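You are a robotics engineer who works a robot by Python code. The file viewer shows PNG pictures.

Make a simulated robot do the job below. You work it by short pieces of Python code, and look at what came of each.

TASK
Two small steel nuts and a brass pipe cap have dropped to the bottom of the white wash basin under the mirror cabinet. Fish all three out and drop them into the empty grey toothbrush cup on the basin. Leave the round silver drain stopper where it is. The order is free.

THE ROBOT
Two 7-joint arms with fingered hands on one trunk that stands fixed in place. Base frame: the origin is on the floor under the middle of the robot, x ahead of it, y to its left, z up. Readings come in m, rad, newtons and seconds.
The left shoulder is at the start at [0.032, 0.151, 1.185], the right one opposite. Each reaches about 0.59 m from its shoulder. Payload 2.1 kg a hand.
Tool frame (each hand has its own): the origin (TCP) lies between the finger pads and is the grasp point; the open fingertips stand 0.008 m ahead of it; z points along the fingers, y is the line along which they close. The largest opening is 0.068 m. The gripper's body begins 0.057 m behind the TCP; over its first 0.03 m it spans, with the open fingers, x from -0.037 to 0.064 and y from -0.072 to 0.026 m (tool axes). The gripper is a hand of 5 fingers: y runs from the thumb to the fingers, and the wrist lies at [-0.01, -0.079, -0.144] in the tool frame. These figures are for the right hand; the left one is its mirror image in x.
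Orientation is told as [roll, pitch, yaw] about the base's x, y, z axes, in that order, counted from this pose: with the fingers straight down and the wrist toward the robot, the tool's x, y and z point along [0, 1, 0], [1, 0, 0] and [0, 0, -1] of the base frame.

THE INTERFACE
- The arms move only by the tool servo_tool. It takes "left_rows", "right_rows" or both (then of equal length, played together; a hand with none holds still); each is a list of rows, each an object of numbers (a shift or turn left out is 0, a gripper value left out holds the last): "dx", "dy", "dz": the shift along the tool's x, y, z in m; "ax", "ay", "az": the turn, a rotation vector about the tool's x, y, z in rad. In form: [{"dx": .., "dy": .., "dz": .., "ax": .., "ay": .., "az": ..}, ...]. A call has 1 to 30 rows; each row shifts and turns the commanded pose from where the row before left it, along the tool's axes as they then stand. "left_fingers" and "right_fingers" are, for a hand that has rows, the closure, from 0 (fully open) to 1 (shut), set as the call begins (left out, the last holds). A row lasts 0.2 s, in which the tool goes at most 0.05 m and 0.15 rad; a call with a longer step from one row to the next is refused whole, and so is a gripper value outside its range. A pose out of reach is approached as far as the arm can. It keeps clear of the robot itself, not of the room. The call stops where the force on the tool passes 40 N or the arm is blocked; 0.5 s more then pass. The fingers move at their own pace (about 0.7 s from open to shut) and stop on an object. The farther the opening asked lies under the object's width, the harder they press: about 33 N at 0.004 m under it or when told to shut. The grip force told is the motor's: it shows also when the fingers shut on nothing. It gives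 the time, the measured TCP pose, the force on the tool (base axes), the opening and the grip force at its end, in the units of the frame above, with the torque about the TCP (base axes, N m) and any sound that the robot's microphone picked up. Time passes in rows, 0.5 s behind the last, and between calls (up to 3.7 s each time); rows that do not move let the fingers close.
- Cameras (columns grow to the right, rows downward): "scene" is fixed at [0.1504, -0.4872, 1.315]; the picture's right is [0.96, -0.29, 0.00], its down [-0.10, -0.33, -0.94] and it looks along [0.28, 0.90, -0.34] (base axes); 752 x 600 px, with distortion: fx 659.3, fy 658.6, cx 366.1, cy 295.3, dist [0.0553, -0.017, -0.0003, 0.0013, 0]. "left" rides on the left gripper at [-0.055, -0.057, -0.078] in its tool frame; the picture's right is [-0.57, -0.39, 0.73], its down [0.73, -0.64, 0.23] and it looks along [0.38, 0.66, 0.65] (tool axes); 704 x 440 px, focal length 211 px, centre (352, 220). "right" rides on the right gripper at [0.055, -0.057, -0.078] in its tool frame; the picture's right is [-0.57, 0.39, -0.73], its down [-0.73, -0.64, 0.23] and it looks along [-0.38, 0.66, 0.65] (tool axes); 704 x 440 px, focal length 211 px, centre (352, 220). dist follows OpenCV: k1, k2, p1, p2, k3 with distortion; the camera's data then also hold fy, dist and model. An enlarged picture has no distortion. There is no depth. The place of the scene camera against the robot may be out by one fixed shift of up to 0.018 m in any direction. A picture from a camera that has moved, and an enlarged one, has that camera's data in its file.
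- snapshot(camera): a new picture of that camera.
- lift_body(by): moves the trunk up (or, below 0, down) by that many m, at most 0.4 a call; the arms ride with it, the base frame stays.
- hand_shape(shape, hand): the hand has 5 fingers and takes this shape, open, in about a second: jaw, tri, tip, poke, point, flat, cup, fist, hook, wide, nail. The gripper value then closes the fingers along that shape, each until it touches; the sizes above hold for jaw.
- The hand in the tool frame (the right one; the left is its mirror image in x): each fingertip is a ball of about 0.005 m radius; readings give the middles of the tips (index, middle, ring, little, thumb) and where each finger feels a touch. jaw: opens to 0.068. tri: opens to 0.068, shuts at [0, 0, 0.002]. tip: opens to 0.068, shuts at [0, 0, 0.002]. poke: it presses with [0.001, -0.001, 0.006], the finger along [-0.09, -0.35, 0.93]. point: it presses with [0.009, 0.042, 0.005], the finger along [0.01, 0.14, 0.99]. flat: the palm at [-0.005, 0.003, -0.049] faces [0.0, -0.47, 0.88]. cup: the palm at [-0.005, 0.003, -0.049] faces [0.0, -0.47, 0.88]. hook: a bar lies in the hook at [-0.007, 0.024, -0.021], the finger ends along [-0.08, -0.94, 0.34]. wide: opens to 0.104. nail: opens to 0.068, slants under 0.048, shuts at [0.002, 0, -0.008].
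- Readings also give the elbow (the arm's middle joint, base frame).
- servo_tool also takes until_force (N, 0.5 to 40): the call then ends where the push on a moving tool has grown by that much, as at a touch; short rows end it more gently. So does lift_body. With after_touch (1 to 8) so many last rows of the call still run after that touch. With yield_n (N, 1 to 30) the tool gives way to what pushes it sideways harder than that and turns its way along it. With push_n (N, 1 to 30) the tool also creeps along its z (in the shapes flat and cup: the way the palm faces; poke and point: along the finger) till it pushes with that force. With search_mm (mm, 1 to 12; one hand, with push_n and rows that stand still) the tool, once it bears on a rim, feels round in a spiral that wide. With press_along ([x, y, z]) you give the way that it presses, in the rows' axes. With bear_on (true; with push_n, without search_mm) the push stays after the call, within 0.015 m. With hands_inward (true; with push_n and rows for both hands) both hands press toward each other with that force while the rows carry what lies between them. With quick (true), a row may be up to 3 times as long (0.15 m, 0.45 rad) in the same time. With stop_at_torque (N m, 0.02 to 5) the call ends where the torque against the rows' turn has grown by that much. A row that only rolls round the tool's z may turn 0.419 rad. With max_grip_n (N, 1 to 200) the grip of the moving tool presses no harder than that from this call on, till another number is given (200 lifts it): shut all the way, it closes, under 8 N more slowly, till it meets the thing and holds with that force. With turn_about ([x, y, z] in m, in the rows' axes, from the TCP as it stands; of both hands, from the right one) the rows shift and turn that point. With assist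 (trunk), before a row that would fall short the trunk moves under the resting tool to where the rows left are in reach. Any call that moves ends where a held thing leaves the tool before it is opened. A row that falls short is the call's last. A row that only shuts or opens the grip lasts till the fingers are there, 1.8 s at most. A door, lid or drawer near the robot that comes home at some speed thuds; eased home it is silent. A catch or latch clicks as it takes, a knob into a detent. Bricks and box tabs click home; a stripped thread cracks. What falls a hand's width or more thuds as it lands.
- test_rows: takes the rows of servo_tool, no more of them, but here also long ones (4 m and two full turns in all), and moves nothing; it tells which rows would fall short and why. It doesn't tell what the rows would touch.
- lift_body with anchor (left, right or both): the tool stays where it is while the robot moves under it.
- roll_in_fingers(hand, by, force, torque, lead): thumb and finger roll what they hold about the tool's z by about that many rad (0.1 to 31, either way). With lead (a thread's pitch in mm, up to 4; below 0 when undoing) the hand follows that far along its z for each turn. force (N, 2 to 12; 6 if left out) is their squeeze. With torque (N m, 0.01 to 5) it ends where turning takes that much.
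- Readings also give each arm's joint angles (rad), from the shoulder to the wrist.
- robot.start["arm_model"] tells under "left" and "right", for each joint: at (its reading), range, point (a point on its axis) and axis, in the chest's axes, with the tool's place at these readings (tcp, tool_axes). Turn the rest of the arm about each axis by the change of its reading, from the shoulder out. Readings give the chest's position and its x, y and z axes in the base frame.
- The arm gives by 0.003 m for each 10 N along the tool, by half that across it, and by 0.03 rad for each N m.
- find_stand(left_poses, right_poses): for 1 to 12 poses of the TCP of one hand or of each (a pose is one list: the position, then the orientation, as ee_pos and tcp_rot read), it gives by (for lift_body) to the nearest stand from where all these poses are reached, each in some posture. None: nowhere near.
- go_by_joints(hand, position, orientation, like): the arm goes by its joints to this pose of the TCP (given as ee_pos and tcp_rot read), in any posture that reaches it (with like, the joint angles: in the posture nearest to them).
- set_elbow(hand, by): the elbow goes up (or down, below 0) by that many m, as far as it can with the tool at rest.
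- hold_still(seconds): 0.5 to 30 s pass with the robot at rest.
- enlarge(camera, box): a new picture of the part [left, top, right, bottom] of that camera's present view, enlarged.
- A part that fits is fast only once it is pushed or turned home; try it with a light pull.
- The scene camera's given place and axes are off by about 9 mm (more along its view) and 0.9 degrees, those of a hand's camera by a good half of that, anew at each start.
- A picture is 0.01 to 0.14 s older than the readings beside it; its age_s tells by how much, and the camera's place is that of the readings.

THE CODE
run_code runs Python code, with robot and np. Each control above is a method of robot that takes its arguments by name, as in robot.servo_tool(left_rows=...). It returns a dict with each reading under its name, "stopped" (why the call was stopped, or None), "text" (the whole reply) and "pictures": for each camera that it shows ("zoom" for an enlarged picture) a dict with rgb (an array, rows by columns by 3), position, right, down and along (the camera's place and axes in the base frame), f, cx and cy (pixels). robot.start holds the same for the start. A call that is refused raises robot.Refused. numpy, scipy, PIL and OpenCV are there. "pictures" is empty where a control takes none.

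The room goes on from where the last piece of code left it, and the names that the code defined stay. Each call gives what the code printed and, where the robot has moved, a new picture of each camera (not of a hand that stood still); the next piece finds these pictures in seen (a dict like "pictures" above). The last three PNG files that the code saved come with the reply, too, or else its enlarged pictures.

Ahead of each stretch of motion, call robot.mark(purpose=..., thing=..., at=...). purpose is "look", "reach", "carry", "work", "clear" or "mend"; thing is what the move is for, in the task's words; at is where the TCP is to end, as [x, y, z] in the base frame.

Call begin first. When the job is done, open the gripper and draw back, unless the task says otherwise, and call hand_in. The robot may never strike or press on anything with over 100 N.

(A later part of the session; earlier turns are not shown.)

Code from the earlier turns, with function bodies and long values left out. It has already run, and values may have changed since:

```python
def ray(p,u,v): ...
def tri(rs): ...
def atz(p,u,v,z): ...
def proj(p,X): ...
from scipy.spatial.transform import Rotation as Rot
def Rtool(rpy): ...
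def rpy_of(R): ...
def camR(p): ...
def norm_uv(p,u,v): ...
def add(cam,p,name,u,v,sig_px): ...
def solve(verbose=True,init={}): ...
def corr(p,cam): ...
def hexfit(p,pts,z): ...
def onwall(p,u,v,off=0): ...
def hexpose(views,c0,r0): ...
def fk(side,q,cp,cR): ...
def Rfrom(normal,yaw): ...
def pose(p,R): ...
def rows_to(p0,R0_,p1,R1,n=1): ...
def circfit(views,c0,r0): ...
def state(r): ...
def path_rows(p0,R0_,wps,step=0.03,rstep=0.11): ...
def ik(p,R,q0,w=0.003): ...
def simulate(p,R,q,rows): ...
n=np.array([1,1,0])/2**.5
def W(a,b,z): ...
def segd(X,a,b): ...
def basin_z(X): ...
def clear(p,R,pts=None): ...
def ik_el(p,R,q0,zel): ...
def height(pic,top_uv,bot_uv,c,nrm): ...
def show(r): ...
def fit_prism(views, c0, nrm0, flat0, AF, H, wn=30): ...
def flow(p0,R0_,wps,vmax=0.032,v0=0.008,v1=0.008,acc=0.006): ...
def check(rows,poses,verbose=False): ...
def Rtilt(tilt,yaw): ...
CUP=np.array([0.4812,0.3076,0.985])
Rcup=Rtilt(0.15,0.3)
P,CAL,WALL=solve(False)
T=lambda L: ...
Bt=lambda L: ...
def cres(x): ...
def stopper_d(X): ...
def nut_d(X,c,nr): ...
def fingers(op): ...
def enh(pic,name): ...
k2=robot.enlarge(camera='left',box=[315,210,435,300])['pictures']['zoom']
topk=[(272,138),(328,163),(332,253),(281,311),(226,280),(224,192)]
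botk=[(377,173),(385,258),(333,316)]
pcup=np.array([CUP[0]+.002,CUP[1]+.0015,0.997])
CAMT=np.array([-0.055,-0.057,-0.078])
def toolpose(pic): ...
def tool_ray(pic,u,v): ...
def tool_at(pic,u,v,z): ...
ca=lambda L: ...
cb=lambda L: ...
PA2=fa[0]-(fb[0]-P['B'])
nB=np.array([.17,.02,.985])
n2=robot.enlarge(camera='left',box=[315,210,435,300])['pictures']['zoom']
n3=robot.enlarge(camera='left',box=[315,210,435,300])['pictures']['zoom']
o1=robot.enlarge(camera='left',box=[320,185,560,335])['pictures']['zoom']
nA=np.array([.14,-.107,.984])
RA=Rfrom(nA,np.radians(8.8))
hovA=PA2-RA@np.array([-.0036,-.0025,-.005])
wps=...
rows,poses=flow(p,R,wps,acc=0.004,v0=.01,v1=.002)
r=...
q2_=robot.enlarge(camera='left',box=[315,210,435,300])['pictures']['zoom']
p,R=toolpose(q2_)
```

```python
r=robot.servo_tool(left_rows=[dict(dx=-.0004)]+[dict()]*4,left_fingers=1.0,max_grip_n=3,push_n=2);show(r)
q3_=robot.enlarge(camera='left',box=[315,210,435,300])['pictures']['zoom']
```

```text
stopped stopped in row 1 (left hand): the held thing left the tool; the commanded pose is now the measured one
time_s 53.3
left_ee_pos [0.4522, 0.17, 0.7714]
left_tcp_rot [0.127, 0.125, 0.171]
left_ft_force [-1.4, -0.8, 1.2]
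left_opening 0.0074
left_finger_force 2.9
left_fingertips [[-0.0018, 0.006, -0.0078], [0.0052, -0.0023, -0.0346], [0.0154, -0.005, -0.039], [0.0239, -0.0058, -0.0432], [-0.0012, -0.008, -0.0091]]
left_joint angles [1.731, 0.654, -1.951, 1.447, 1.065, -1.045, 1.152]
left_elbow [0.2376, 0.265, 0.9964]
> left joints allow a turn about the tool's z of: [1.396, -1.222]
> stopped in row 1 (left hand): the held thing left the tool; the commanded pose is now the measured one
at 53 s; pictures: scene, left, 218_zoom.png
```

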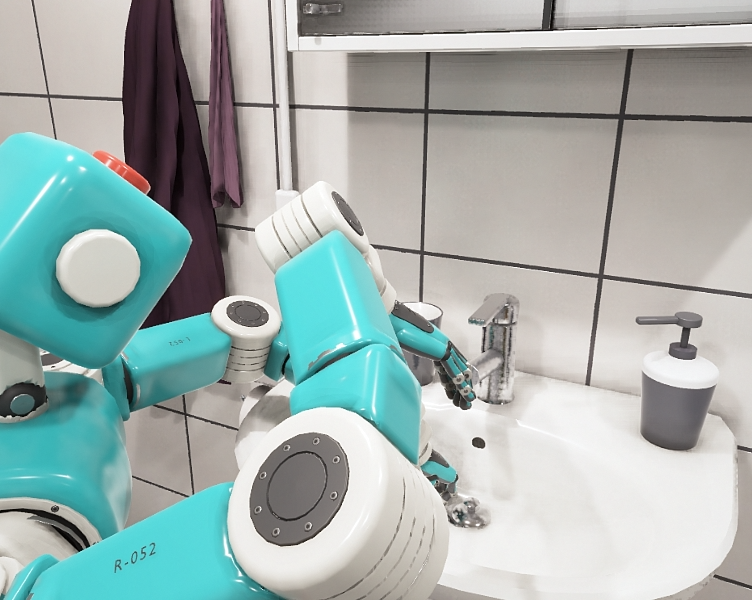

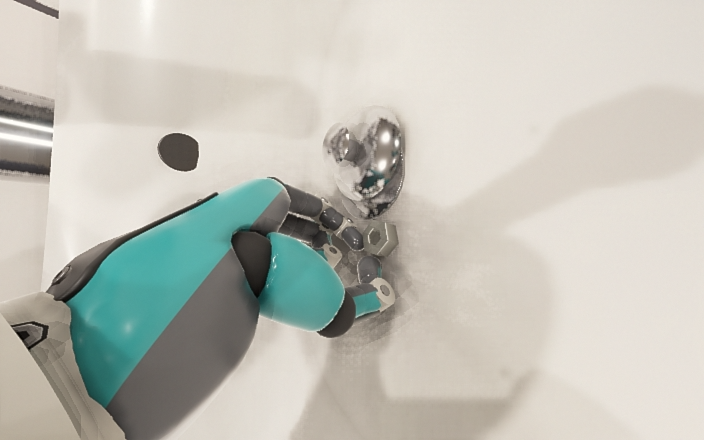

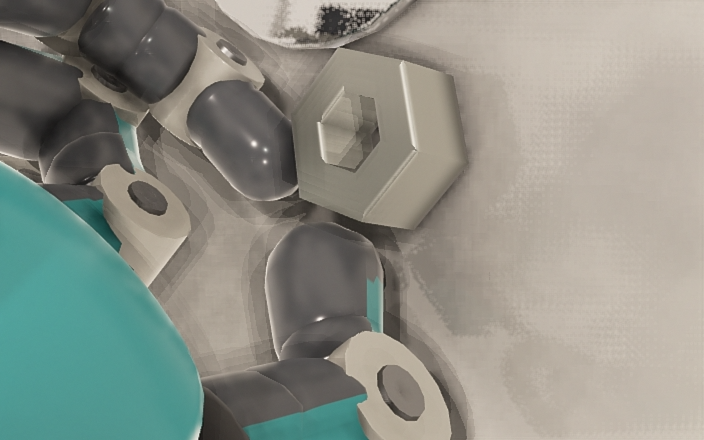

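```python
print(r['text'].split('right_ee')[0])
p,R=toolpose(q3_);Q3=corr(q3_,'left');Q2=corr(q2_,'left')
t3=[(340,48),(404,60),(416,149),(364,222),(300,198),(292,115)];b3=[(454,74),(468,157),(413,230)]
t2=[(280,116),(340,139),(345,229),(292,290),(233,262),(232,174)];b2_=[(386,152),(392,236),(339,296)]
tn2=[(285,132),(346,155),(352,246),(299,307),(239,275),(236,190)];bn2=[(393,168),(402,255)]
tn3=[(266,132),(329,131),(353,210),(314,288),(247,285),(229,208)];bn3=[(380,145),(404,223)]
for nm,pic,tt,bb,c0,f0 in(('A now',q3_,t3,b3,PA2+[.002,-.01,-.001],15),('A pre',q2_,t2,b2_,PA2,9),('A first',k2,topk,botk,P['A'],-3),('B pre',n2,tn2,bn2,P['B'],-34),('B held',n3,tn3,bn3,P['B'],-15)):
    pp,Rq=toolpose(pic);f_=fit_prism([(corr(pic,'left'),T(tt)+Bt(bb))],c0,nA if 'A' in nm else nB,np.radians(f0),.0147,.0066,wn=2)
    print(nm,f_[0],'tool',Rq.T@(f_[0]-pp),'normal',f_[1],Rq.T@f_[1],'flat',round(np.degrees(f_[2]),1),round(f_[3],2))
s1=robot.enlarge(camera='right',box=[105,90,201,150])['pictures']['zoom']
s2=robot.enlarge(camera='left',box=[305,180,425,280])['pictures']['zoom']
s3=robot.enlarge(camera='scene',box=[420,460,520,540])['pictures']['zoom']
```

```text
time_s: 53.3
left_ee_pos: [0.4522, 0.17, 0.7714]
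left_tcp_rot: [0.127, 0.125, 0.171]
left_ft_force: [-1.4, -0.8, 1.2]
left_ft_torque: [0.01, -0.02, -0.01]
left_opening: 0.0074
left_finger_force: 2.9
left_shape: nail
left_fingertips: [[-0.0018, 0.006, -0.0078], [0.0052, -0.0023, -0.0346], [0.0154, -0.005, -0.039], [0.0239, -0.0058, -0.0432], [-0.0012, -0.008, -0.0091]]
left_joint angles: [1.731, 0.654, -1.951, 1.447, 1.065, -1.045, 1.152]
left_elbow: [0.2376, 0.265, 0.9964]

A now [0.4538 0.1549 0.781 ] tool [-0.0137 -0.0021 -0.0104] normal [ 0.1795 -0.0357  0.9831] [ 0.0601  0.0449 -0.9972] flat 13.1 1.3
A pre [0.4532 0.1653 0.7824] tool [-0.0036 -0.0014 -0.0101] normal [ 0.1563 -0.0974  0.9829] [ 0.0031  0.0126 -0.9999] flat 9.5 1.28
A first [0.4576 0.1717 0.7815] tool [-0.0015 -0.0022 -0.01  ] normal [ 0.1498 -0.0977  0.9839] [ 0.0452  0.019  -0.9988] flat -3.4 1.42
B pre [0.4249 0.1493 0.7839] tool [-0.0032 -0.0031 -0.0099] normal [0.1795 0.0154 0.9836] [-0.0026  0.0122 -0.9999] flat -34.6 0.95
B held [0.4229 0.1486 0.7845] tool [-0.004  -0.0029 -0.0109] normal [ 0.2094 -0.0045  0.9778] [-0.0027  0.0495 -0.9988] flat -17.8 1.59
at 53 s; pictures: 220_zoom.png, 221_zoom.png, 222_zoom.png
```

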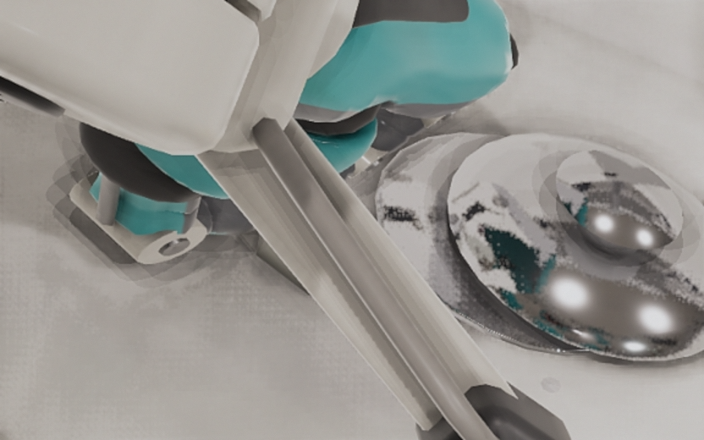

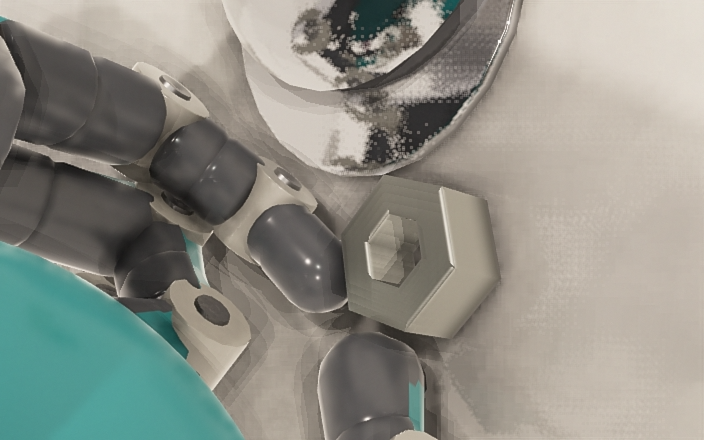

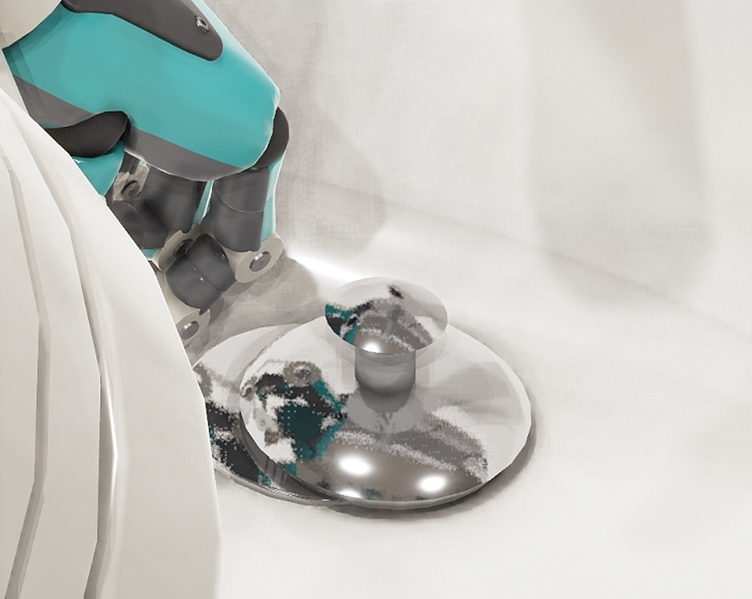

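```python
PA3=np.array([0.4538,0.1549,0.7810]);nA3=np.array([.17,-.045,.984])
RA3=Rfrom(nA3,np.radians(47.5))
hov3=PA3-RA3@np.array([-.0028,-.003,-.004])
g=PA3-RA3@np.array([-.0028,-.003,-.0102])
X=g+(fingers(.025)+[-.001,0,0])@RA3.T;print('stopper',stopper_d(X).min()-.0055,'max n',(X@n).max()+.005,clear(g,RA3))
wps=[(p-R[:,2]*.012,R),(hov3-RA3[:,2]*.012,Rfrom(nA3,np.radians(40))),(hov3-RA3[:,2]*.006,RA3),(hov3,RA3)]
rows=path_rows(p,R,[(p-R[:,2]*.006,R,.01),(p-R[:,2]*.013,Rfrom(nA,np.radians(13)),.01),(hov3-RA3[:,2]*.010,Rfrom(nA3,np.radians(43)),.01),(hov3-RA3[:,2]*.005,RA3,.01),(hov3-RA3[:,2]*.0015,RA3,.01),(hov3,RA3,.01)],rstep=.135)
poses=[];pp,Rq=p,R
for w in rows:
    pp=pp+Rq@np.array([w['dx'],w['dy'],w['dz']]);Rq=Rq@Rot.from_rotvec([w['ax'],w['ay'],w['az']]).as_matrix();poses.append((pp,Rq))
    X=pp+(fingers(.025)+[-.001,0,0])@Rq.T;print(pp,'stopper %.4f nut %.4f n %.3f'%(stopper_d(X).min()-.0055,nut_d(X,PA3-nA3*.0015,nA3).min()-.0055,(X@n).max()+.005))
if check(rows,poses):
    robot.mark(purpose='mend',thing='steel nut',at=g.tolist())
    r=robot.servo_tool(left_rows=rows,left_fingers=0.63);show(r)
    u1=robot.enlarge(camera='left',box=[315,210,435,300])['pictures']['zoom']
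    p,R=toolpose(u1);print(p,hov3,'A pred',proj(corr(u1,'left'),PA3),R.T@(PA3-p),'commanded - actual',R.T@(hov3-p))
```

```text
stopper 0.014509928615179865 max n 0.4751371832415411 {'spout': 0.031, 'aer': 0.036, 'lever': 0.085, 'tap': 0.084, 'cup': 0.061, 'basin': -0.004, 'wall': 0.17}
[0.4531 0.1691 0.7781] stopper 0.0114 nut 0.0075 n 0.478
[0.4541 0.1684 0.785 ] stopper 0.0163 nut 0.0108 n 0.477
[0.4543 0.166  0.7855] stopper 0.0168 nut 0.0100 n 0.477
[0.4545 0.1636 0.786 ] stopper 0.0174 nut 0.0100 n 0.477
[0.4546 0.1611 0.7866] stopper 0.0180 nut 0.0105 n 0.477
[0.4548 0.1587 0.7871] stopper 0.0188 nut 0.0114 n 0.477
[0.4539 0.159  0.7822] stopper 0.0174 nut 0.0069 n 0.476
[0.4533 0.1591 0.7787] stopper 0.0159 nut 0.0041 n 0.476
[0.4531 0.1592 0.7773] stopper 0.0155 nut 0.0031 n 0.476
9 rows; max turn 0.13 {'spout': 0.023, 'aer': 0.031, 'lever': 0.072, 'tap': 0.067, 'cup': 0.057, 'basin': 0.002, 'wall': 0.153}
every row is in reach
stopped None
time_s 55.4
left_ee_pos [0.4535, 0.1604, 0.7772]
left_tcp_rot [0.158, 0.081, 0.842]
left_ft_force [0.1, 0.2, -0.1]
left_opening 0.0246
left_finger_force 0.1
left_fingertips [[-0.0007, 0.0167, -0.0074], [0.0047, -0.0036, -0.0325], [0.0158, -0.0033, -0.0363], [0.0235, -0.0053, -0.0413], [-0.0008, -0.0177, -0.0078]]
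left_joint angles [1.681, 0.415, -1.883, 1.204, 1.098, -1.456, 1.686]
left_elbow [0.2617, 0.214, 0.9847]
> left joints allow a turn about the tool's z of: [1.92, -0.524]
[0.4542 0.159  0.7771] [0.4531 0.1592 0.7773] A pred [327.2406 238.0752] [-0.0018 -0.0036 -0.0039] commanded - actual [ 0.001  -0.0006  0.0001]
at 55 s; pictures: scene, left, 225_zoom.png
```

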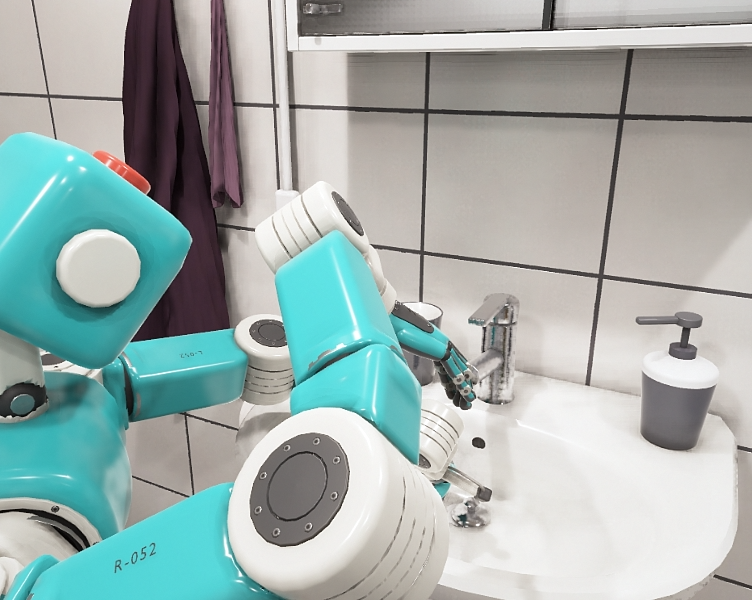

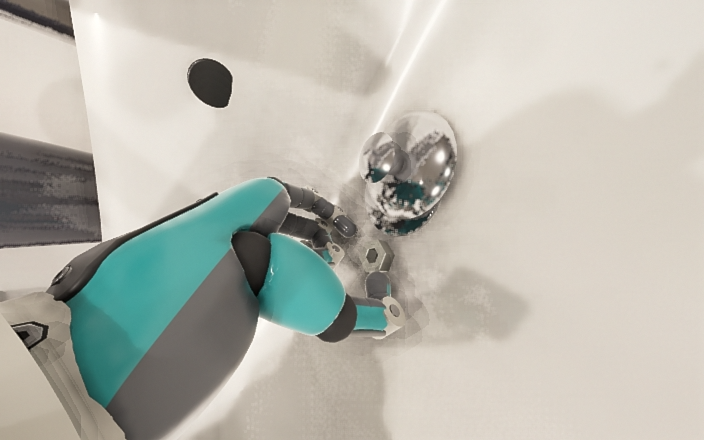

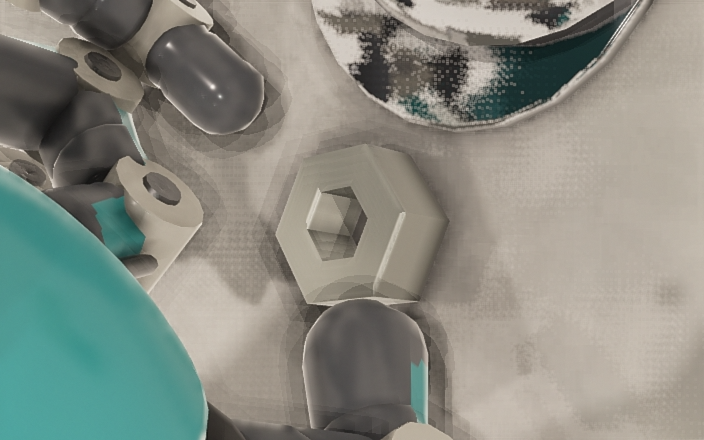

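```python
tu=[(305,157),(366,144),(404,212),(374,294),(307,303),(276,231)];bu=[(405,154),(448,222),(417,303)]
f_=fit_prism([(corr(u1,'left'),T(tu)+Bt(bu))],PA3,nA3,np.radians(13),.0147,.0066,wn=2)
print(f_[0],'tool',R.T@(f_[0]-p),'normal',f_[1],R.T@f_[1],'flat',np.degrees(f_[2]),f_[3])
print('ray at z',tool_at(u1,336,223,-.0039),'age',u1['age_s'])
print('rel commanded',RA3.T@(f_[0]-hov3),RA3.T@(p+R@tool_at(u1,336,223,-.0039)-hov3))
```

```text
[0.4552 0.1548 0.7799] tool [-0.0031 -0.0027 -0.0031] normal [ 0.1592 -0.0483  0.9861] [ 0.0053 -0.0081 -1.    ] flat 13.17441987643369 1.2859478273350302
ray at z [-0.0035 -0.0032 -0.0039] age 0.033
rel commanded [-0.0041 -0.0021 -0.0031] [-0.0045 -0.0026 -0.004 ]
at 55 s; pictures: none, as the robot has not moved
```

```python
r=robot.servo_tool(left_rows=[dict(dx=-.0007,dy=.0005,dz=.003),dict(dz=.002),dict(dz=.0015),dict(dz=.0015),dict(dz=.0015),dict(dz=.0015)],until_force=1.5);show(r)
u2=robot.enlarge(camera='left',box=[315,210,435,300])['pictures']['zoom']
p,R=toolpose(u2);print(p,'A pred',proj(corr(u2,'left'),f_[0]),R.T@(f_[0]-p))
```

```text
stopped stopped in row 4 (left hand): the force on the tool changed by as much as was asked; the commanded pose now lies on the row's line, as far along as the tool got
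time_s 56.8
left_ee_pos [0.4539, 0.16, 0.7711]
left_tcp_rot [0.157, 0.081, 0.839]
left_ft_force [0.6, 0.0, 0.0]
left_opening 0.0246
left_finger_force 0.1
left_fingertips [[-0.0007, 0.0167, -0.0074], [0.0047, -0.0036, -0.0325], [0.0158, -0.0033, -0.0363], [0.0235, -0.0053, -0.0413], [-0.0008, -0.0177, -0.0078]]
left_joint angles [1.688, 0.407, -1.925, 1.194, 1.119, -1.424, 1.696]
left_elbow [0.2633, 0.215, 0.9877]
> left joints allow a turn about the tool's z of: [1.92, -0.524]
> stopped in row 4 (left hand): the force on the tool changed by as much as was asked; the commanded pose now lies on the row's line, as far along as the tool got
[0.4553 0.1603 0.7714] A pred [303.1126 238.701 ] [-0.0023 -0.0049 -0.0086]
at 57 s; pictures: scene, left, 228_zoom.png
```

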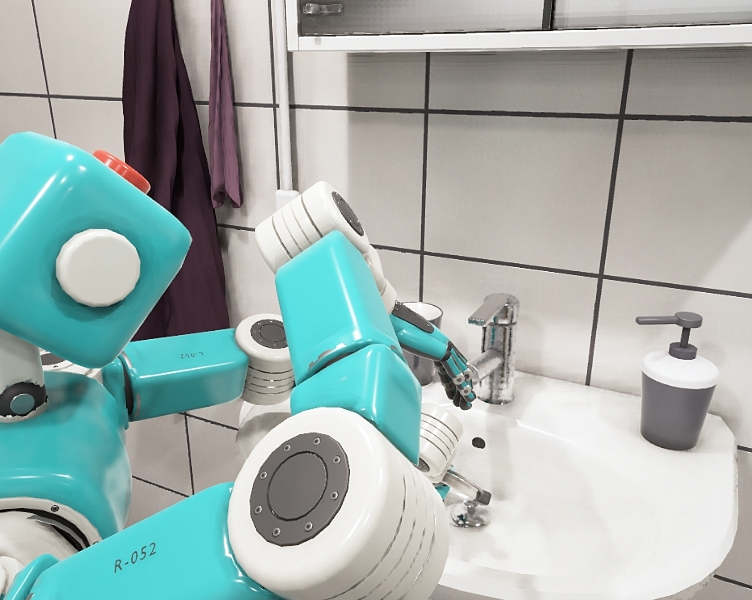

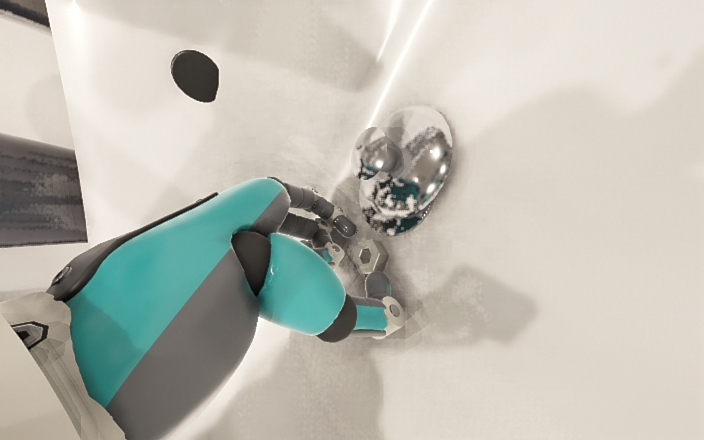

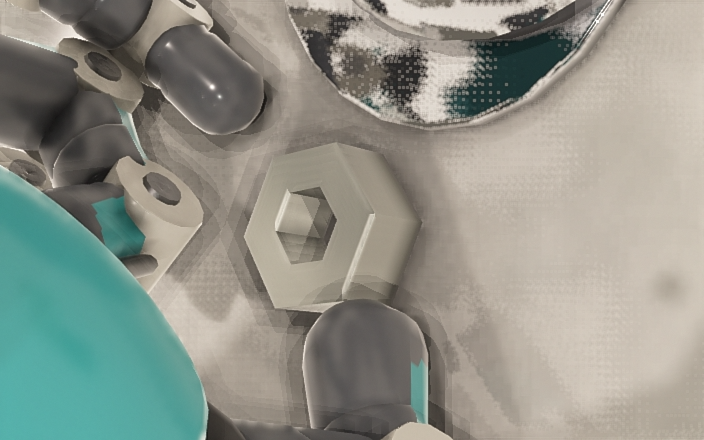

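```python
tu=[(274,157),(337,142),(375,214),(343,301),(275,306),(244,235)];bu=[(381,154),(422,222)]
f2_=fit_prism([(corr(u2,'left'),T(tu)+Bt(bu))],PA3,nA3,np.radians(13),.0147,.0066,wn=2);X=R.T@(f2_[0]-p);print(X,f2_[3])
dx=float(np.clip(X[0]+.0029,-.001,.001));dy=float(np.clip(X[1]+.003,-.001,.001));print(dx,dy)
r=robot.servo_tool(left_rows=[dict(dx=dx,dy=dy,dz=.001),dict(dz=.0012),dict(dz=.0012),dict(dz=.0012)],until_force=2);show(r)
u3=robot.enlarge(camera='left',box=[315,210,435,300])['pictures']['zoom']
```

```text
[-0.0031 -0.0037 -0.0081] 0.5684509577937886
-0.0001587874676974364 -0.0006919167552082383
stopped stopped in row 3 (left hand): the force on the tool changed by as much as was asked; the commanded pose now lies on the row's line, as far along as the tool got
time_s 57.9
left_ee_pos [0.453, 0.1581, 0.7712]
left_tcp_rot [0.157, 0.081, 0.839]
left_ft_force [0.0, -0.1, -0.3]
left_opening 0.0245
left_finger_force 0.1
left_fingertips [[-0.0007, 0.0167, -0.0074], [0.0047, -0.0036, -0.0325], [0.0158, -0.0033, -0.0363], [0.0235, -0.0053, -0.0413], [-0.0008, -0.0177, -0.0078]]
left_joint angles [1.686, 0.407, -1.923, 1.196, 1.117, -1.426, 1.698]
left_elbow [0.2633, 0.215, 0.9877]
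> left joints allow a turn about the tool's z of: [1.92, -0.524]
> stopped in row 3 (left hand): the force on the tool changed by as much as was asked; the commanded pose now lies on the row's line, as far along as the tool got
at 58 s; pictures: scene, 231_zoom.png
```

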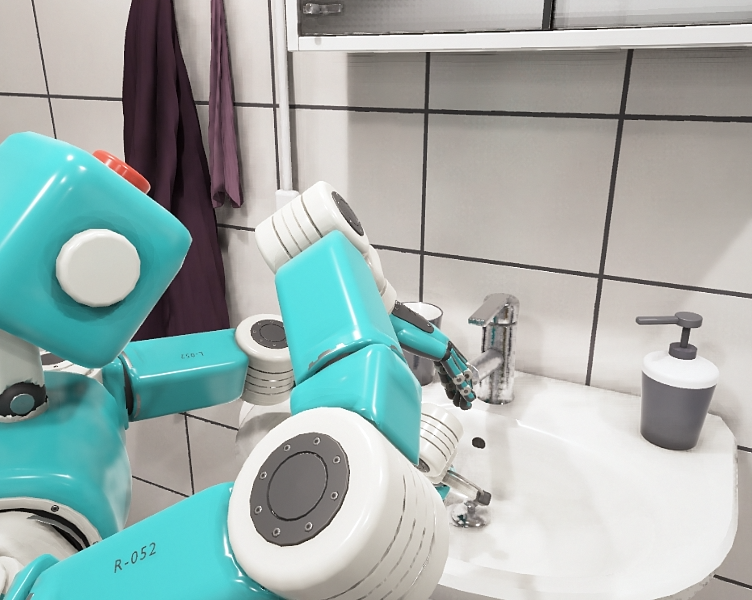

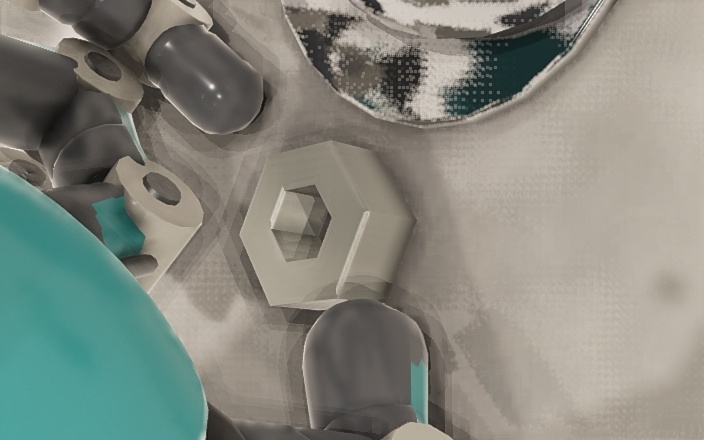

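```python
r=robot.servo_tool(left_rows=[dict()]*3,push_n=3);show(r);print([l for l in r['text'].split('\n') if l.startswith('left_') and ('mean' in l or 'torque' in l)])
u4=robot.enlarge(camera='left',box=[315,210,435,300])['pictures']['zoom']
```

```text
stopped None
time_s 58.7
left_ee_pos [0.4529, 0.1592, 0.7714]
left_tcp_rot [0.157, 0.078, 0.842]
left_ft_force [-0.4, 0.9, 3.7]
left_opening 0.0246
left_finger_force 0.1
left_fingertips [[-0.001, 0.0172, -0.008], [0.0047, -0.0036, -0.0325], [0.0158, -0.0033, -0.0363], [0.0235, -0.0053, -0.0413], [-0.0008, -0.0177, -0.0078]]
left_joint angles [1.682, 0.407, -1.923, 1.196, 1.114, -1.424, 1.702]
left_elbow [0.2599, 0.2164, 0.9851]
> left_touch: [[-0.0026, 0.015, -0.0032], -, -, -, -]
> left joints allow a turn about the tool's z of: [1.92, -0.524]
['left_mean force: [0.52, -0.11, 1.41]', 'left_ft_torque: [0.07, -0.05, 0.04]']
at 59 s; pictures: scene, 234_zoom.png
```

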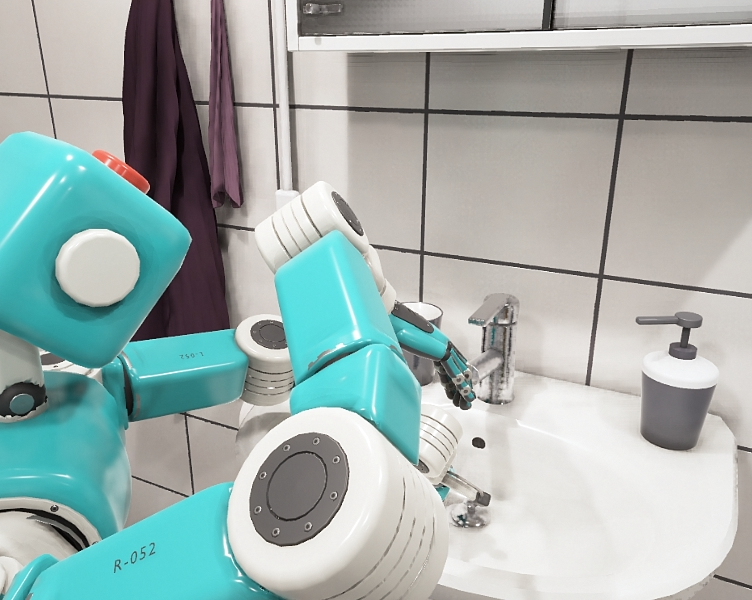

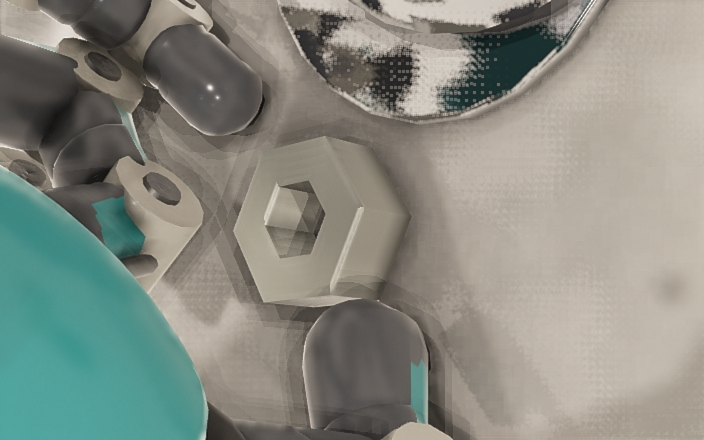

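```python
r=robot.servo_tool(left_rows=[dict(ax=-.04)],turn_about=[-.002,.015,-.003]);show(r)
u5=robot.enlarge(camera='left',box=[315,210,435,300])['pictures']['zoom']
```

```text
stopped None
time_s 59.3
left_ee_pos [0.4531, 0.1588, 0.771]
left_tcp_rot [0.154, 0.038, 0.839]
left_ft_force [-0.4, 0.2, 3.8]
left_opening 0.0248
left_finger_force 0.1
left_fingertips [[-0.001, 0.0172, -0.008], [0.0047, -0.0036, -0.0325], [0.0158, -0.0033, -0.0363], [0.0235, -0.0053, -0.0413], [-0.0003, -0.0172, -0.0083]]
left_joint angles [1.684, 0.4, -1.939, 1.218, 1.079, -1.435, 1.742]
left_elbow [0.262, 0.2137, 0.9846]
> left_touch: [[-0.003, 0.0149, -0.0033], -, -, -, [-0.0034, -0.0197, -0.0037]]
> left joints allow a turn about the tool's z of: [2.094, -0.524]
at 59 s; pictures: scene, 237_zoom.png
```

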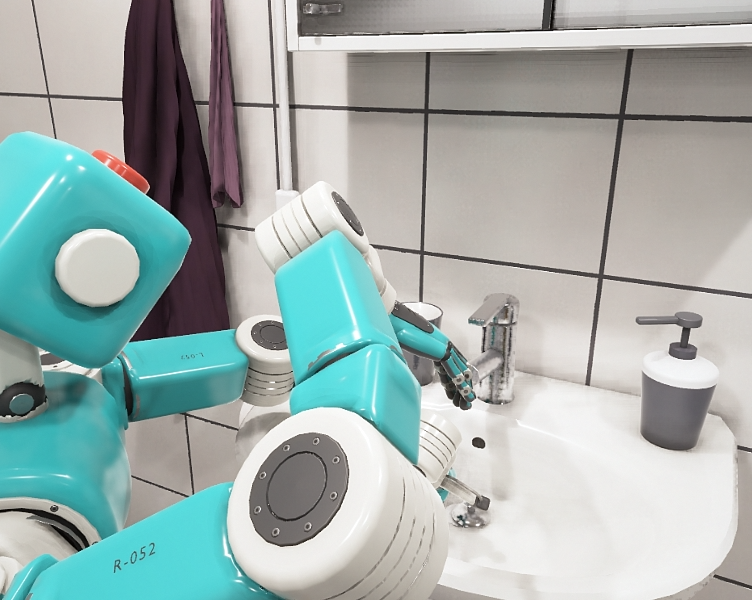

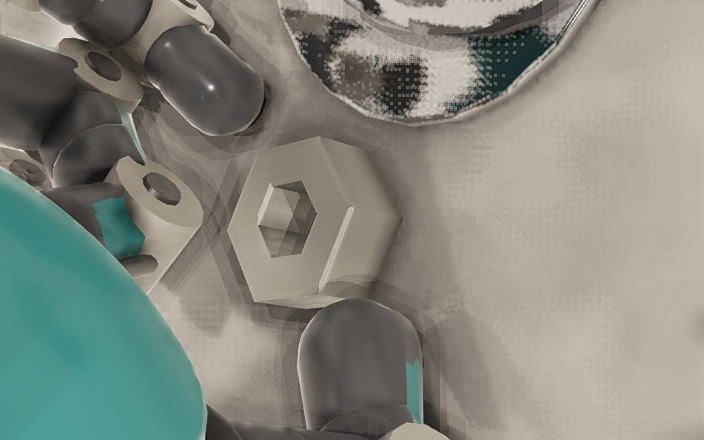

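```python
r=robot.servo_tool(left_rows=[dict()],left_fingers=1.0,max_grip_n=3,push_n=2);show(r)
u6=robot.enlarge(camera='left',box=[315,210,435,300])['pictures']['zoom']
```

```text
stopped None
time_s 60.1
left_ee_pos [0.4534, 0.1588, 0.771]
left_tcp_rot [0.154, 0.038, 0.839]
left_ft_force [0.5, 1.6, 3.5]
left_opening 0.0141
left_finger_force 2.7
left_fingertips [[-0.0017, 0.0098, -0.007], [0.0047, -0.0036, -0.0325], [0.0158, -0.0033, -0.0363], [0.0235, -0.0053, -0.0413], [-0.0007, -0.0128, -0.0085]]
left_joint angles [1.684, 0.4, -1.939, 1.218, 1.079, -1.433, 1.742]
left_elbow [0.262, 0.2137, 0.9846]
> left_touch: [[-0.0036, 0.0071, -0.0034], -, -, -, [-0.0029, -0.0128, -0.0051]]
> left joints allow a turn about the tool's z of: [2.094, -0.524]
at 60 s; pictures: scene, left, 240_zoom.png
```

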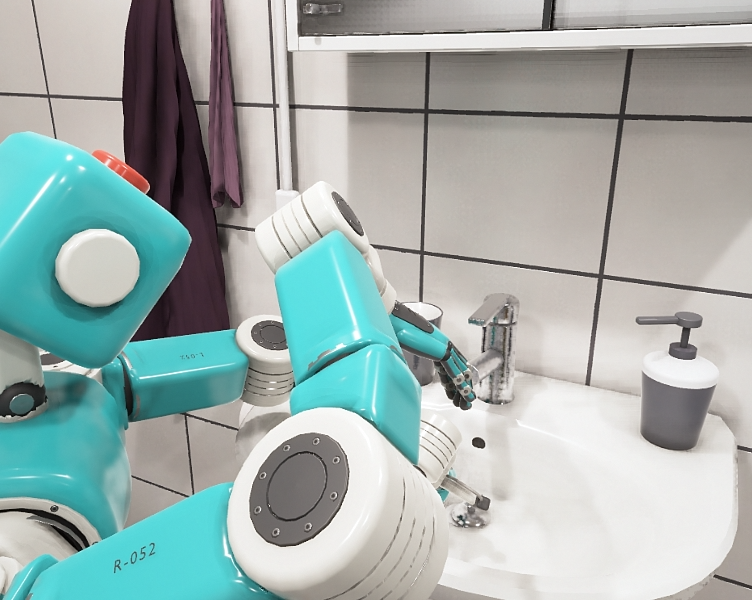

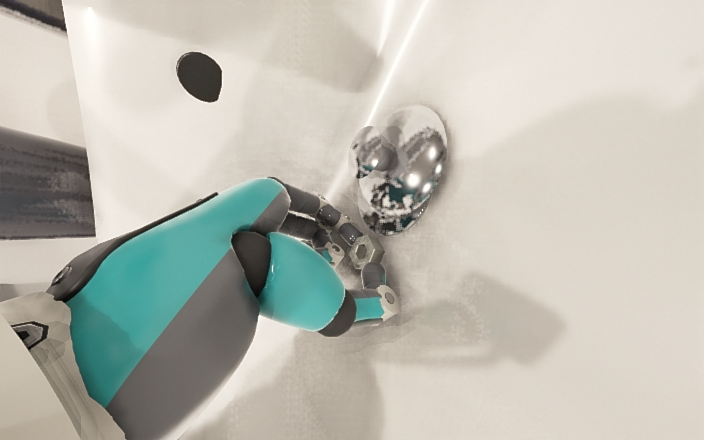

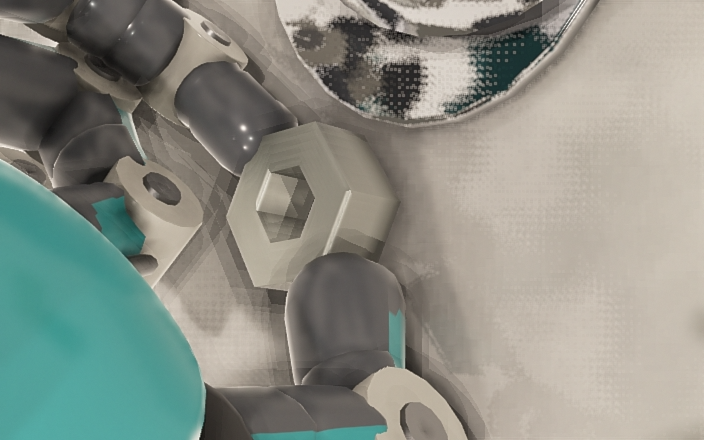

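```python
robot.mark(purpose='carry',thing='steel nut',at=pcup.tolist())
r=robot.servo_tool(left_rows=[dict(dz=-.006),dict(dz=-.008)]);show(r)
u7=robot.enlarge(camera='left',box=[315,210,435,300])['pictures']['zoom']
```

```text
stopped None
time_s 61.4
left_ee_pos [0.4548, 0.1581, 0.7835]
left_tcp_rot [0.154, 0.039, 0.841]
left_ft_force [-1.2, -0.1, -0.5]
left_opening 0.01
left_finger_force 3.5
left_fingertips [[-0.0022, 0.0077, -0.0077], [0.0051, -0.0029, -0.0359], [0.0172, -0.0045, -0.0398], [0.024, -0.0055, -0.0441], [-0.0007, -0.0128, -0.0085]]
left_joint angles [1.712, 0.407, -1.922, 1.232, 1.093, -1.464, 1.726]
left_elbow [0.2623, 0.2143, 0.9915]
> left_touch: [[-0.0025, 0.0054, -0.0066], -, -, -, [-0.0015, -0.0094, -0.0075]]
> left joints allow a turn about the tool's z of: [2.094, -0.524]
at 61 s; pictures: scene, left, 243_zoom.png
```

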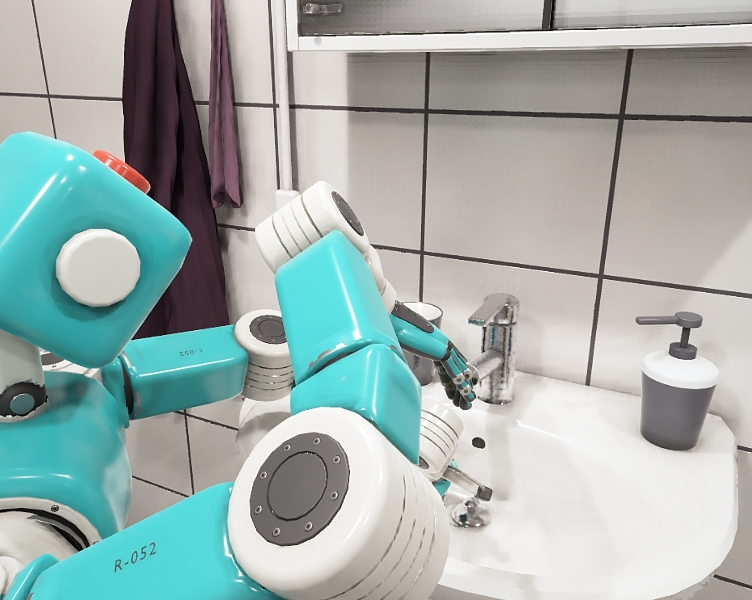

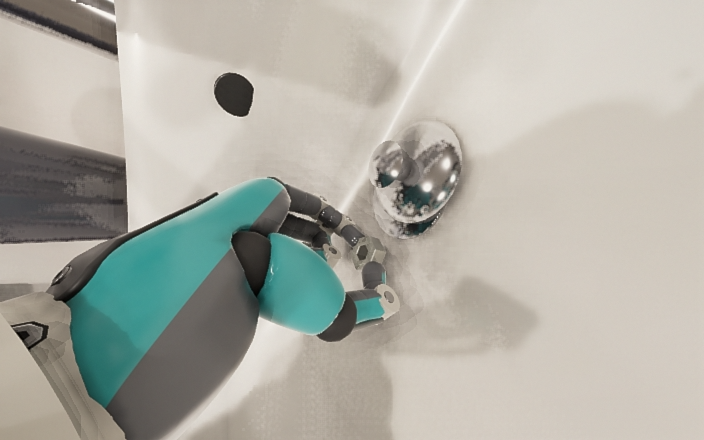

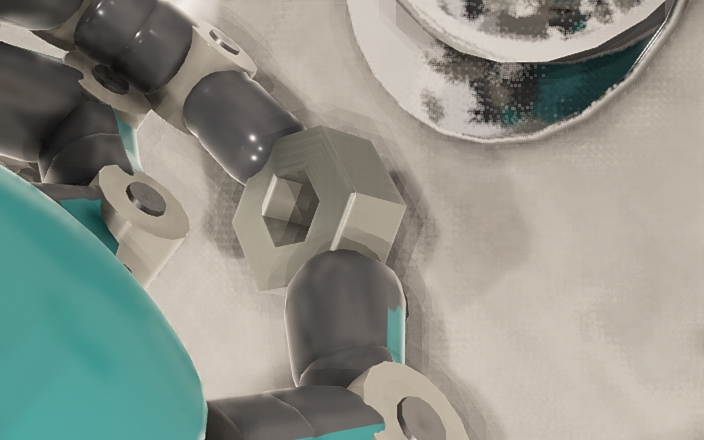

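```python
p,R=toolpose(u7)
Rcup2=Rtilt(.08,.72);pcup2=np.array([CUP[0]+.001,CUP[1]+.002,0.996])
wps=[([0.448,0.158,0.803],R),([0.428,0.161,0.828],Rfrom([.09,-.06,1],.8)),([0.385,0.195,0.905],Rtilt(.04,.76)),([0.395,0.24,0.988],Rtilt(.08,.72)),([0.45,0.288,1.013],Rcup2),(pcup2,Rcup2)]
rows,poses=flow(p,R,wps,acc=0.006,v0=.01,v1=.007,vmax=.034)
if check(rows,poses):
    robot.mark(purpose='carry',thing='steel nut',at=pcup2.tolist())
    r=robot.servo_tool(left_rows=rows);show(r)
    k9=robot.enlarge(camera='left',box=[320,185,560,335])['pictures']['zoom']
```

```text
15 rows; max turn 0.051 {'spout': 0.03, 'aer': 0.039, 'lever': 0.042, 'tap': 0.062, 'cup': 0.019, 'basin': 0.019, 'wall': 0.048}
every row is in reach
stopped None
time_s 65.0
left_ee_pos [0.4834, 0.311, 0.9972]
left_tcp_rot [0.003, -0.081, 0.718]
left_ft_force [-0.6, 0.4, 0.6]
left_opening 0.0099
left_finger_force 3.4
left_fingertips [[-0.0022, 0.0077, -0.0077], [0.0051, -0.0029, -0.0359], [0.0172, -0.0045, -0.0398], [0.024, -0.0055, -0.0441], [-0.0007, -0.0128, -0.0085]]
left_joint angles [2.105, 0.761, -1.674, 1.014, 1.131, -1.433, 0.93]
left_elbow [0.2131, 0.2845, 1.0725]
> left_touch: [[-0.0017, 0.0055, -0.0072], -, -, -, [-0.0015, -0.0091, -0.0079]]
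> left joints allow a turn about the tool's z of: [1.047, -0.524]
at 65 s; pictures: scene, left, 247_zoom.png
```

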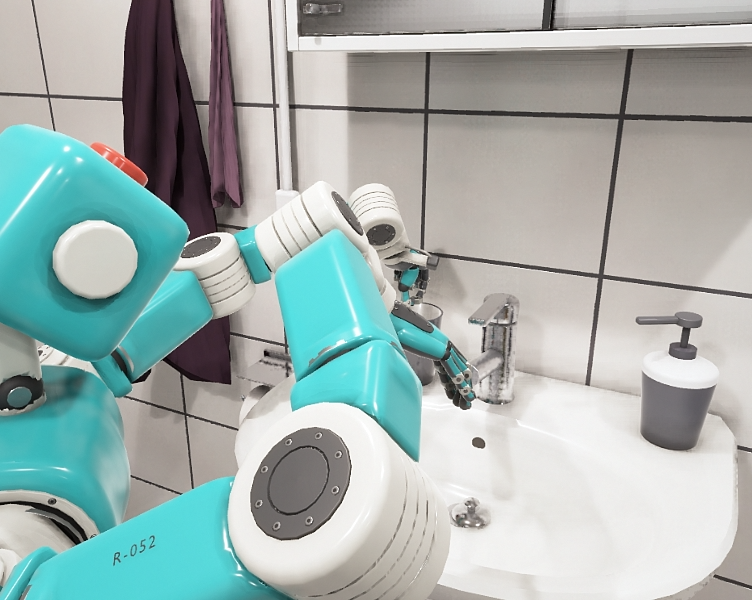

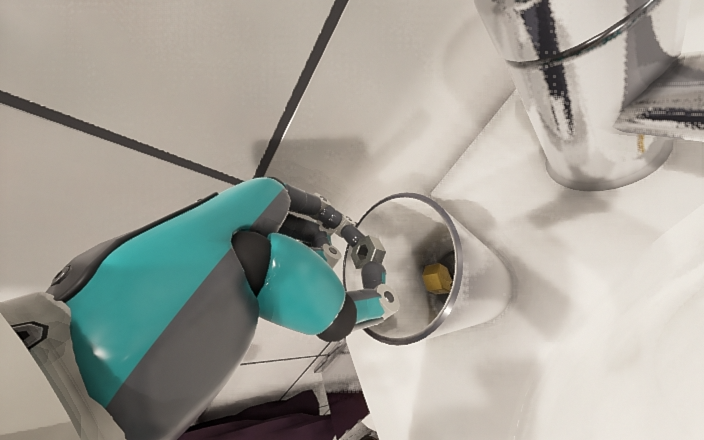

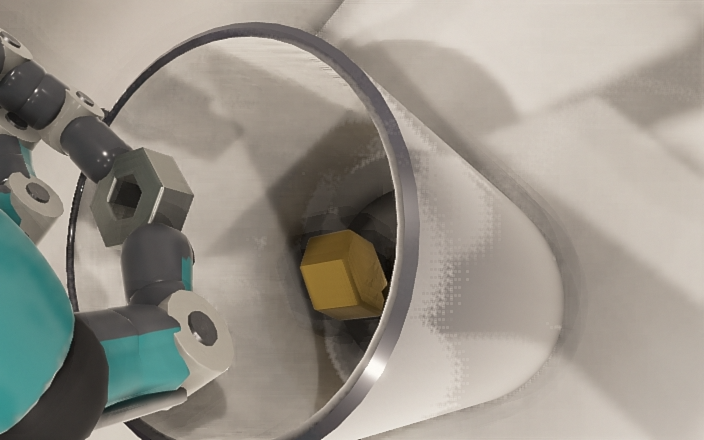

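```python
robot.mark(purpose='clear',thing='steel nut',at=pcup2.tolist())
r=robot.servo_tool(left_rows=[dict()],left_fingers=0.6);show(r)
w1=robot.enlarge(camera='left',box=[385,215,505,325])['pictures']['zoom']
p,R=toolpose(w1)
for off in([-.04,.04,.055],[-.045,.035,.07],[-.05,.03,.08]):
    pe=p+off;Re=Rtilt(.05,.72);cam=pe+Re@CAMT
    print(pe,'camera off cup',cam-CUP,clear(pe,Re),robot.test_rows(left_rows=path_rows(p,R,[(pe,Re)]))['text'].split('\n')[0])
```

```text
stopped None
time_s 66.3
left_ee_pos [0.4833, 0.3109, 0.9973]
left_tcp_rot [0.003, -0.081, 0.718]
left_ft_force [-0.5, 0.1, -1.0]
left_opening 0.0268
left_finger_force 0.1
left_fingertips [[-0.0013, 0.0181, -0.0071], [0.005, -0.0029, -0.0323], [0.017, -0.0053, -0.0371], [0.0237, -0.0066, -0.0402], [-0.0014, -0.0198, -0.0084]]
left_joint angles [2.105, 0.761, -1.674, 1.016, 1.131, -1.433, 0.93]
left_elbow [0.2131, 0.2845, 1.0725]
> left joints allow a turn about the tool's z of: [1.047, -0.524]
[0.4436 0.3517 1.0527] camera off cup [-0.047  -0.0373  0.1427] {'spout': 0.162, 'aer': 0.169, 'lever': 0.123, 'tap': 0.131, 'cup': 0.076, 'basin': 0.175, 'wall': 0.044} every row is in reach
[0.4386 0.3467 1.0677] camera off cup [-0.052  -0.0423  0.1577] {'spout': 0.173, 'aer': 0.18, 'lever': 0.132, 'tap': 0.144, 'cup': 0.091, 'basin': 0.19, 'wall': 0.051} every row is in reach
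[0.4336 0.3417 1.0777] camera off cup [-0.057  -0.0473  0.1677] {'spout': 0.18, 'aer': 0.187, 'lever': 0.139, 'tap': 0.153, 'cup': 0.101, 'basin': 0.2, 'wall': 0.058} every row is in reach
at 66 s; pictures: scene, left, 250_zoom.png
```

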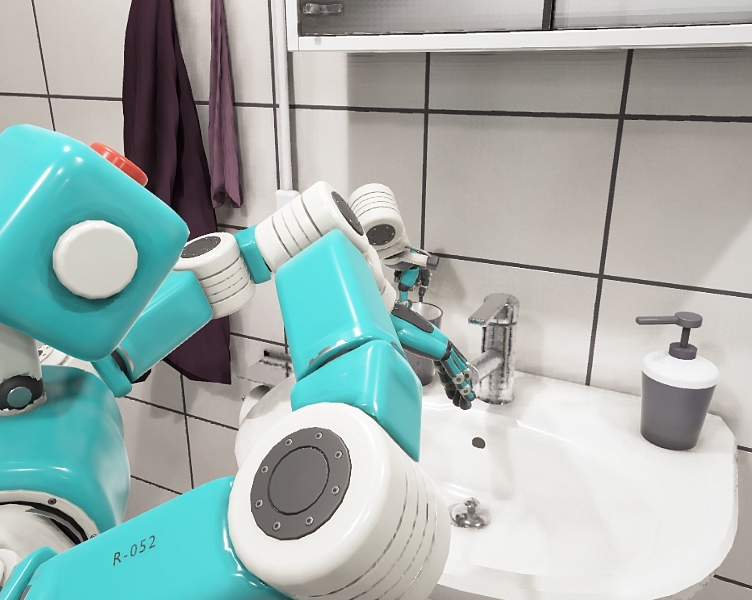

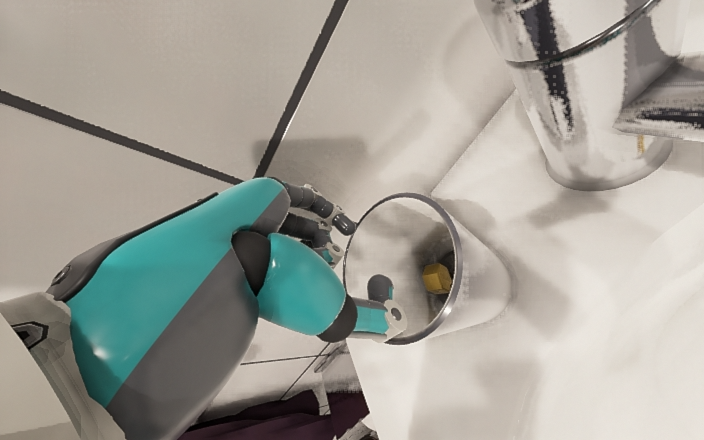

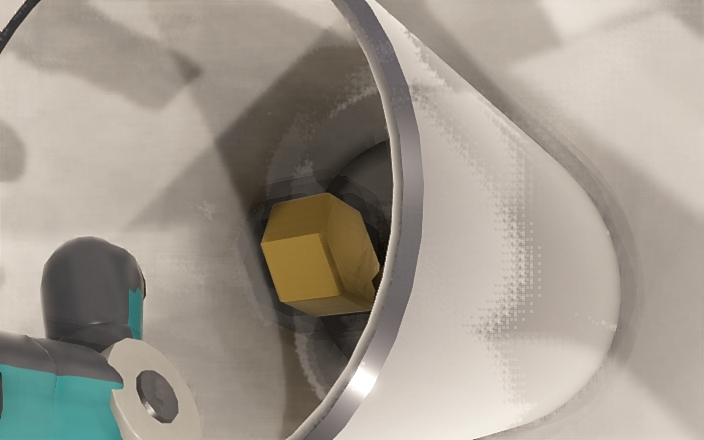

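```python
pe=p+[-.033,.043,.07];Re=Rtilt(.04,.72)
rows,poses=flow(p,R,[(p+[-.005,.006,.025],R),(pe,Re)],v0=.012,v1=.008,acc=.006)
if check(rows,poses):
    robot.mark(purpose='clear',thing='grey toothbrush cup',at=pe.tolist())
    r=robot.servo_tool(left_rows=rows);show(r)
    u=proj(corr(r['pictures']['left'],'left'),CUP-[0,0,.04]);print(u)
    w2=robot.enlarge(camera='left',box=[int(u[0]-64),int(u[1]-52),int(u[0]+64),int(u[1]+52)])['pictures']['zoom']
    w3=robot.enlarge(camera='right',box=[105,90,233,170])['pictures']['zoom']
```

```text
6 rows; max turn 0.015 {'spout': 0.094, 'aer': 0.102, 'lever': 0.052, 'tap': 0.07, 'cup': 0.031, 'basin': 0.13, 'wall': 0.036}
every row is in reach
stopped None
time_s 68.0
left_ee_pos [0.451, 0.3536, 1.0676]
left_tcp_rot [0.0, -0.04, 0.717]
left_ft_force [0.8, 0.0, -0.6]
left_opening 0.0268
left_finger_force 0.1
left_fingertips [[-0.0017, 0.0196, -0.007], [0.005, -0.0029, -0.0323], [0.017, -0.0053, -0.0371], [0.0237, -0.0066, -0.0402], [-0.0014, -0.0198, -0.0084]]
left_joint angles [2.274, 0.707, -1.606, 0.679, 1.168, -1.548, 0.572]
left_elbow [0.2058, 0.273, 1.0999]
> left joints allow a turn about the tool's z of: [0.524, -0.349]
Traceback (most recent call last):
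  File "code66", line 7, in <module>
    u=proj(corr(r['pictures']['left'],'left'),CUP-[0,0,.04]);print(u)
                ~~~~~~~~~~~~~^^^^^^^^
KeyError: 'left'
at 68 s; pictures: scene, left
```

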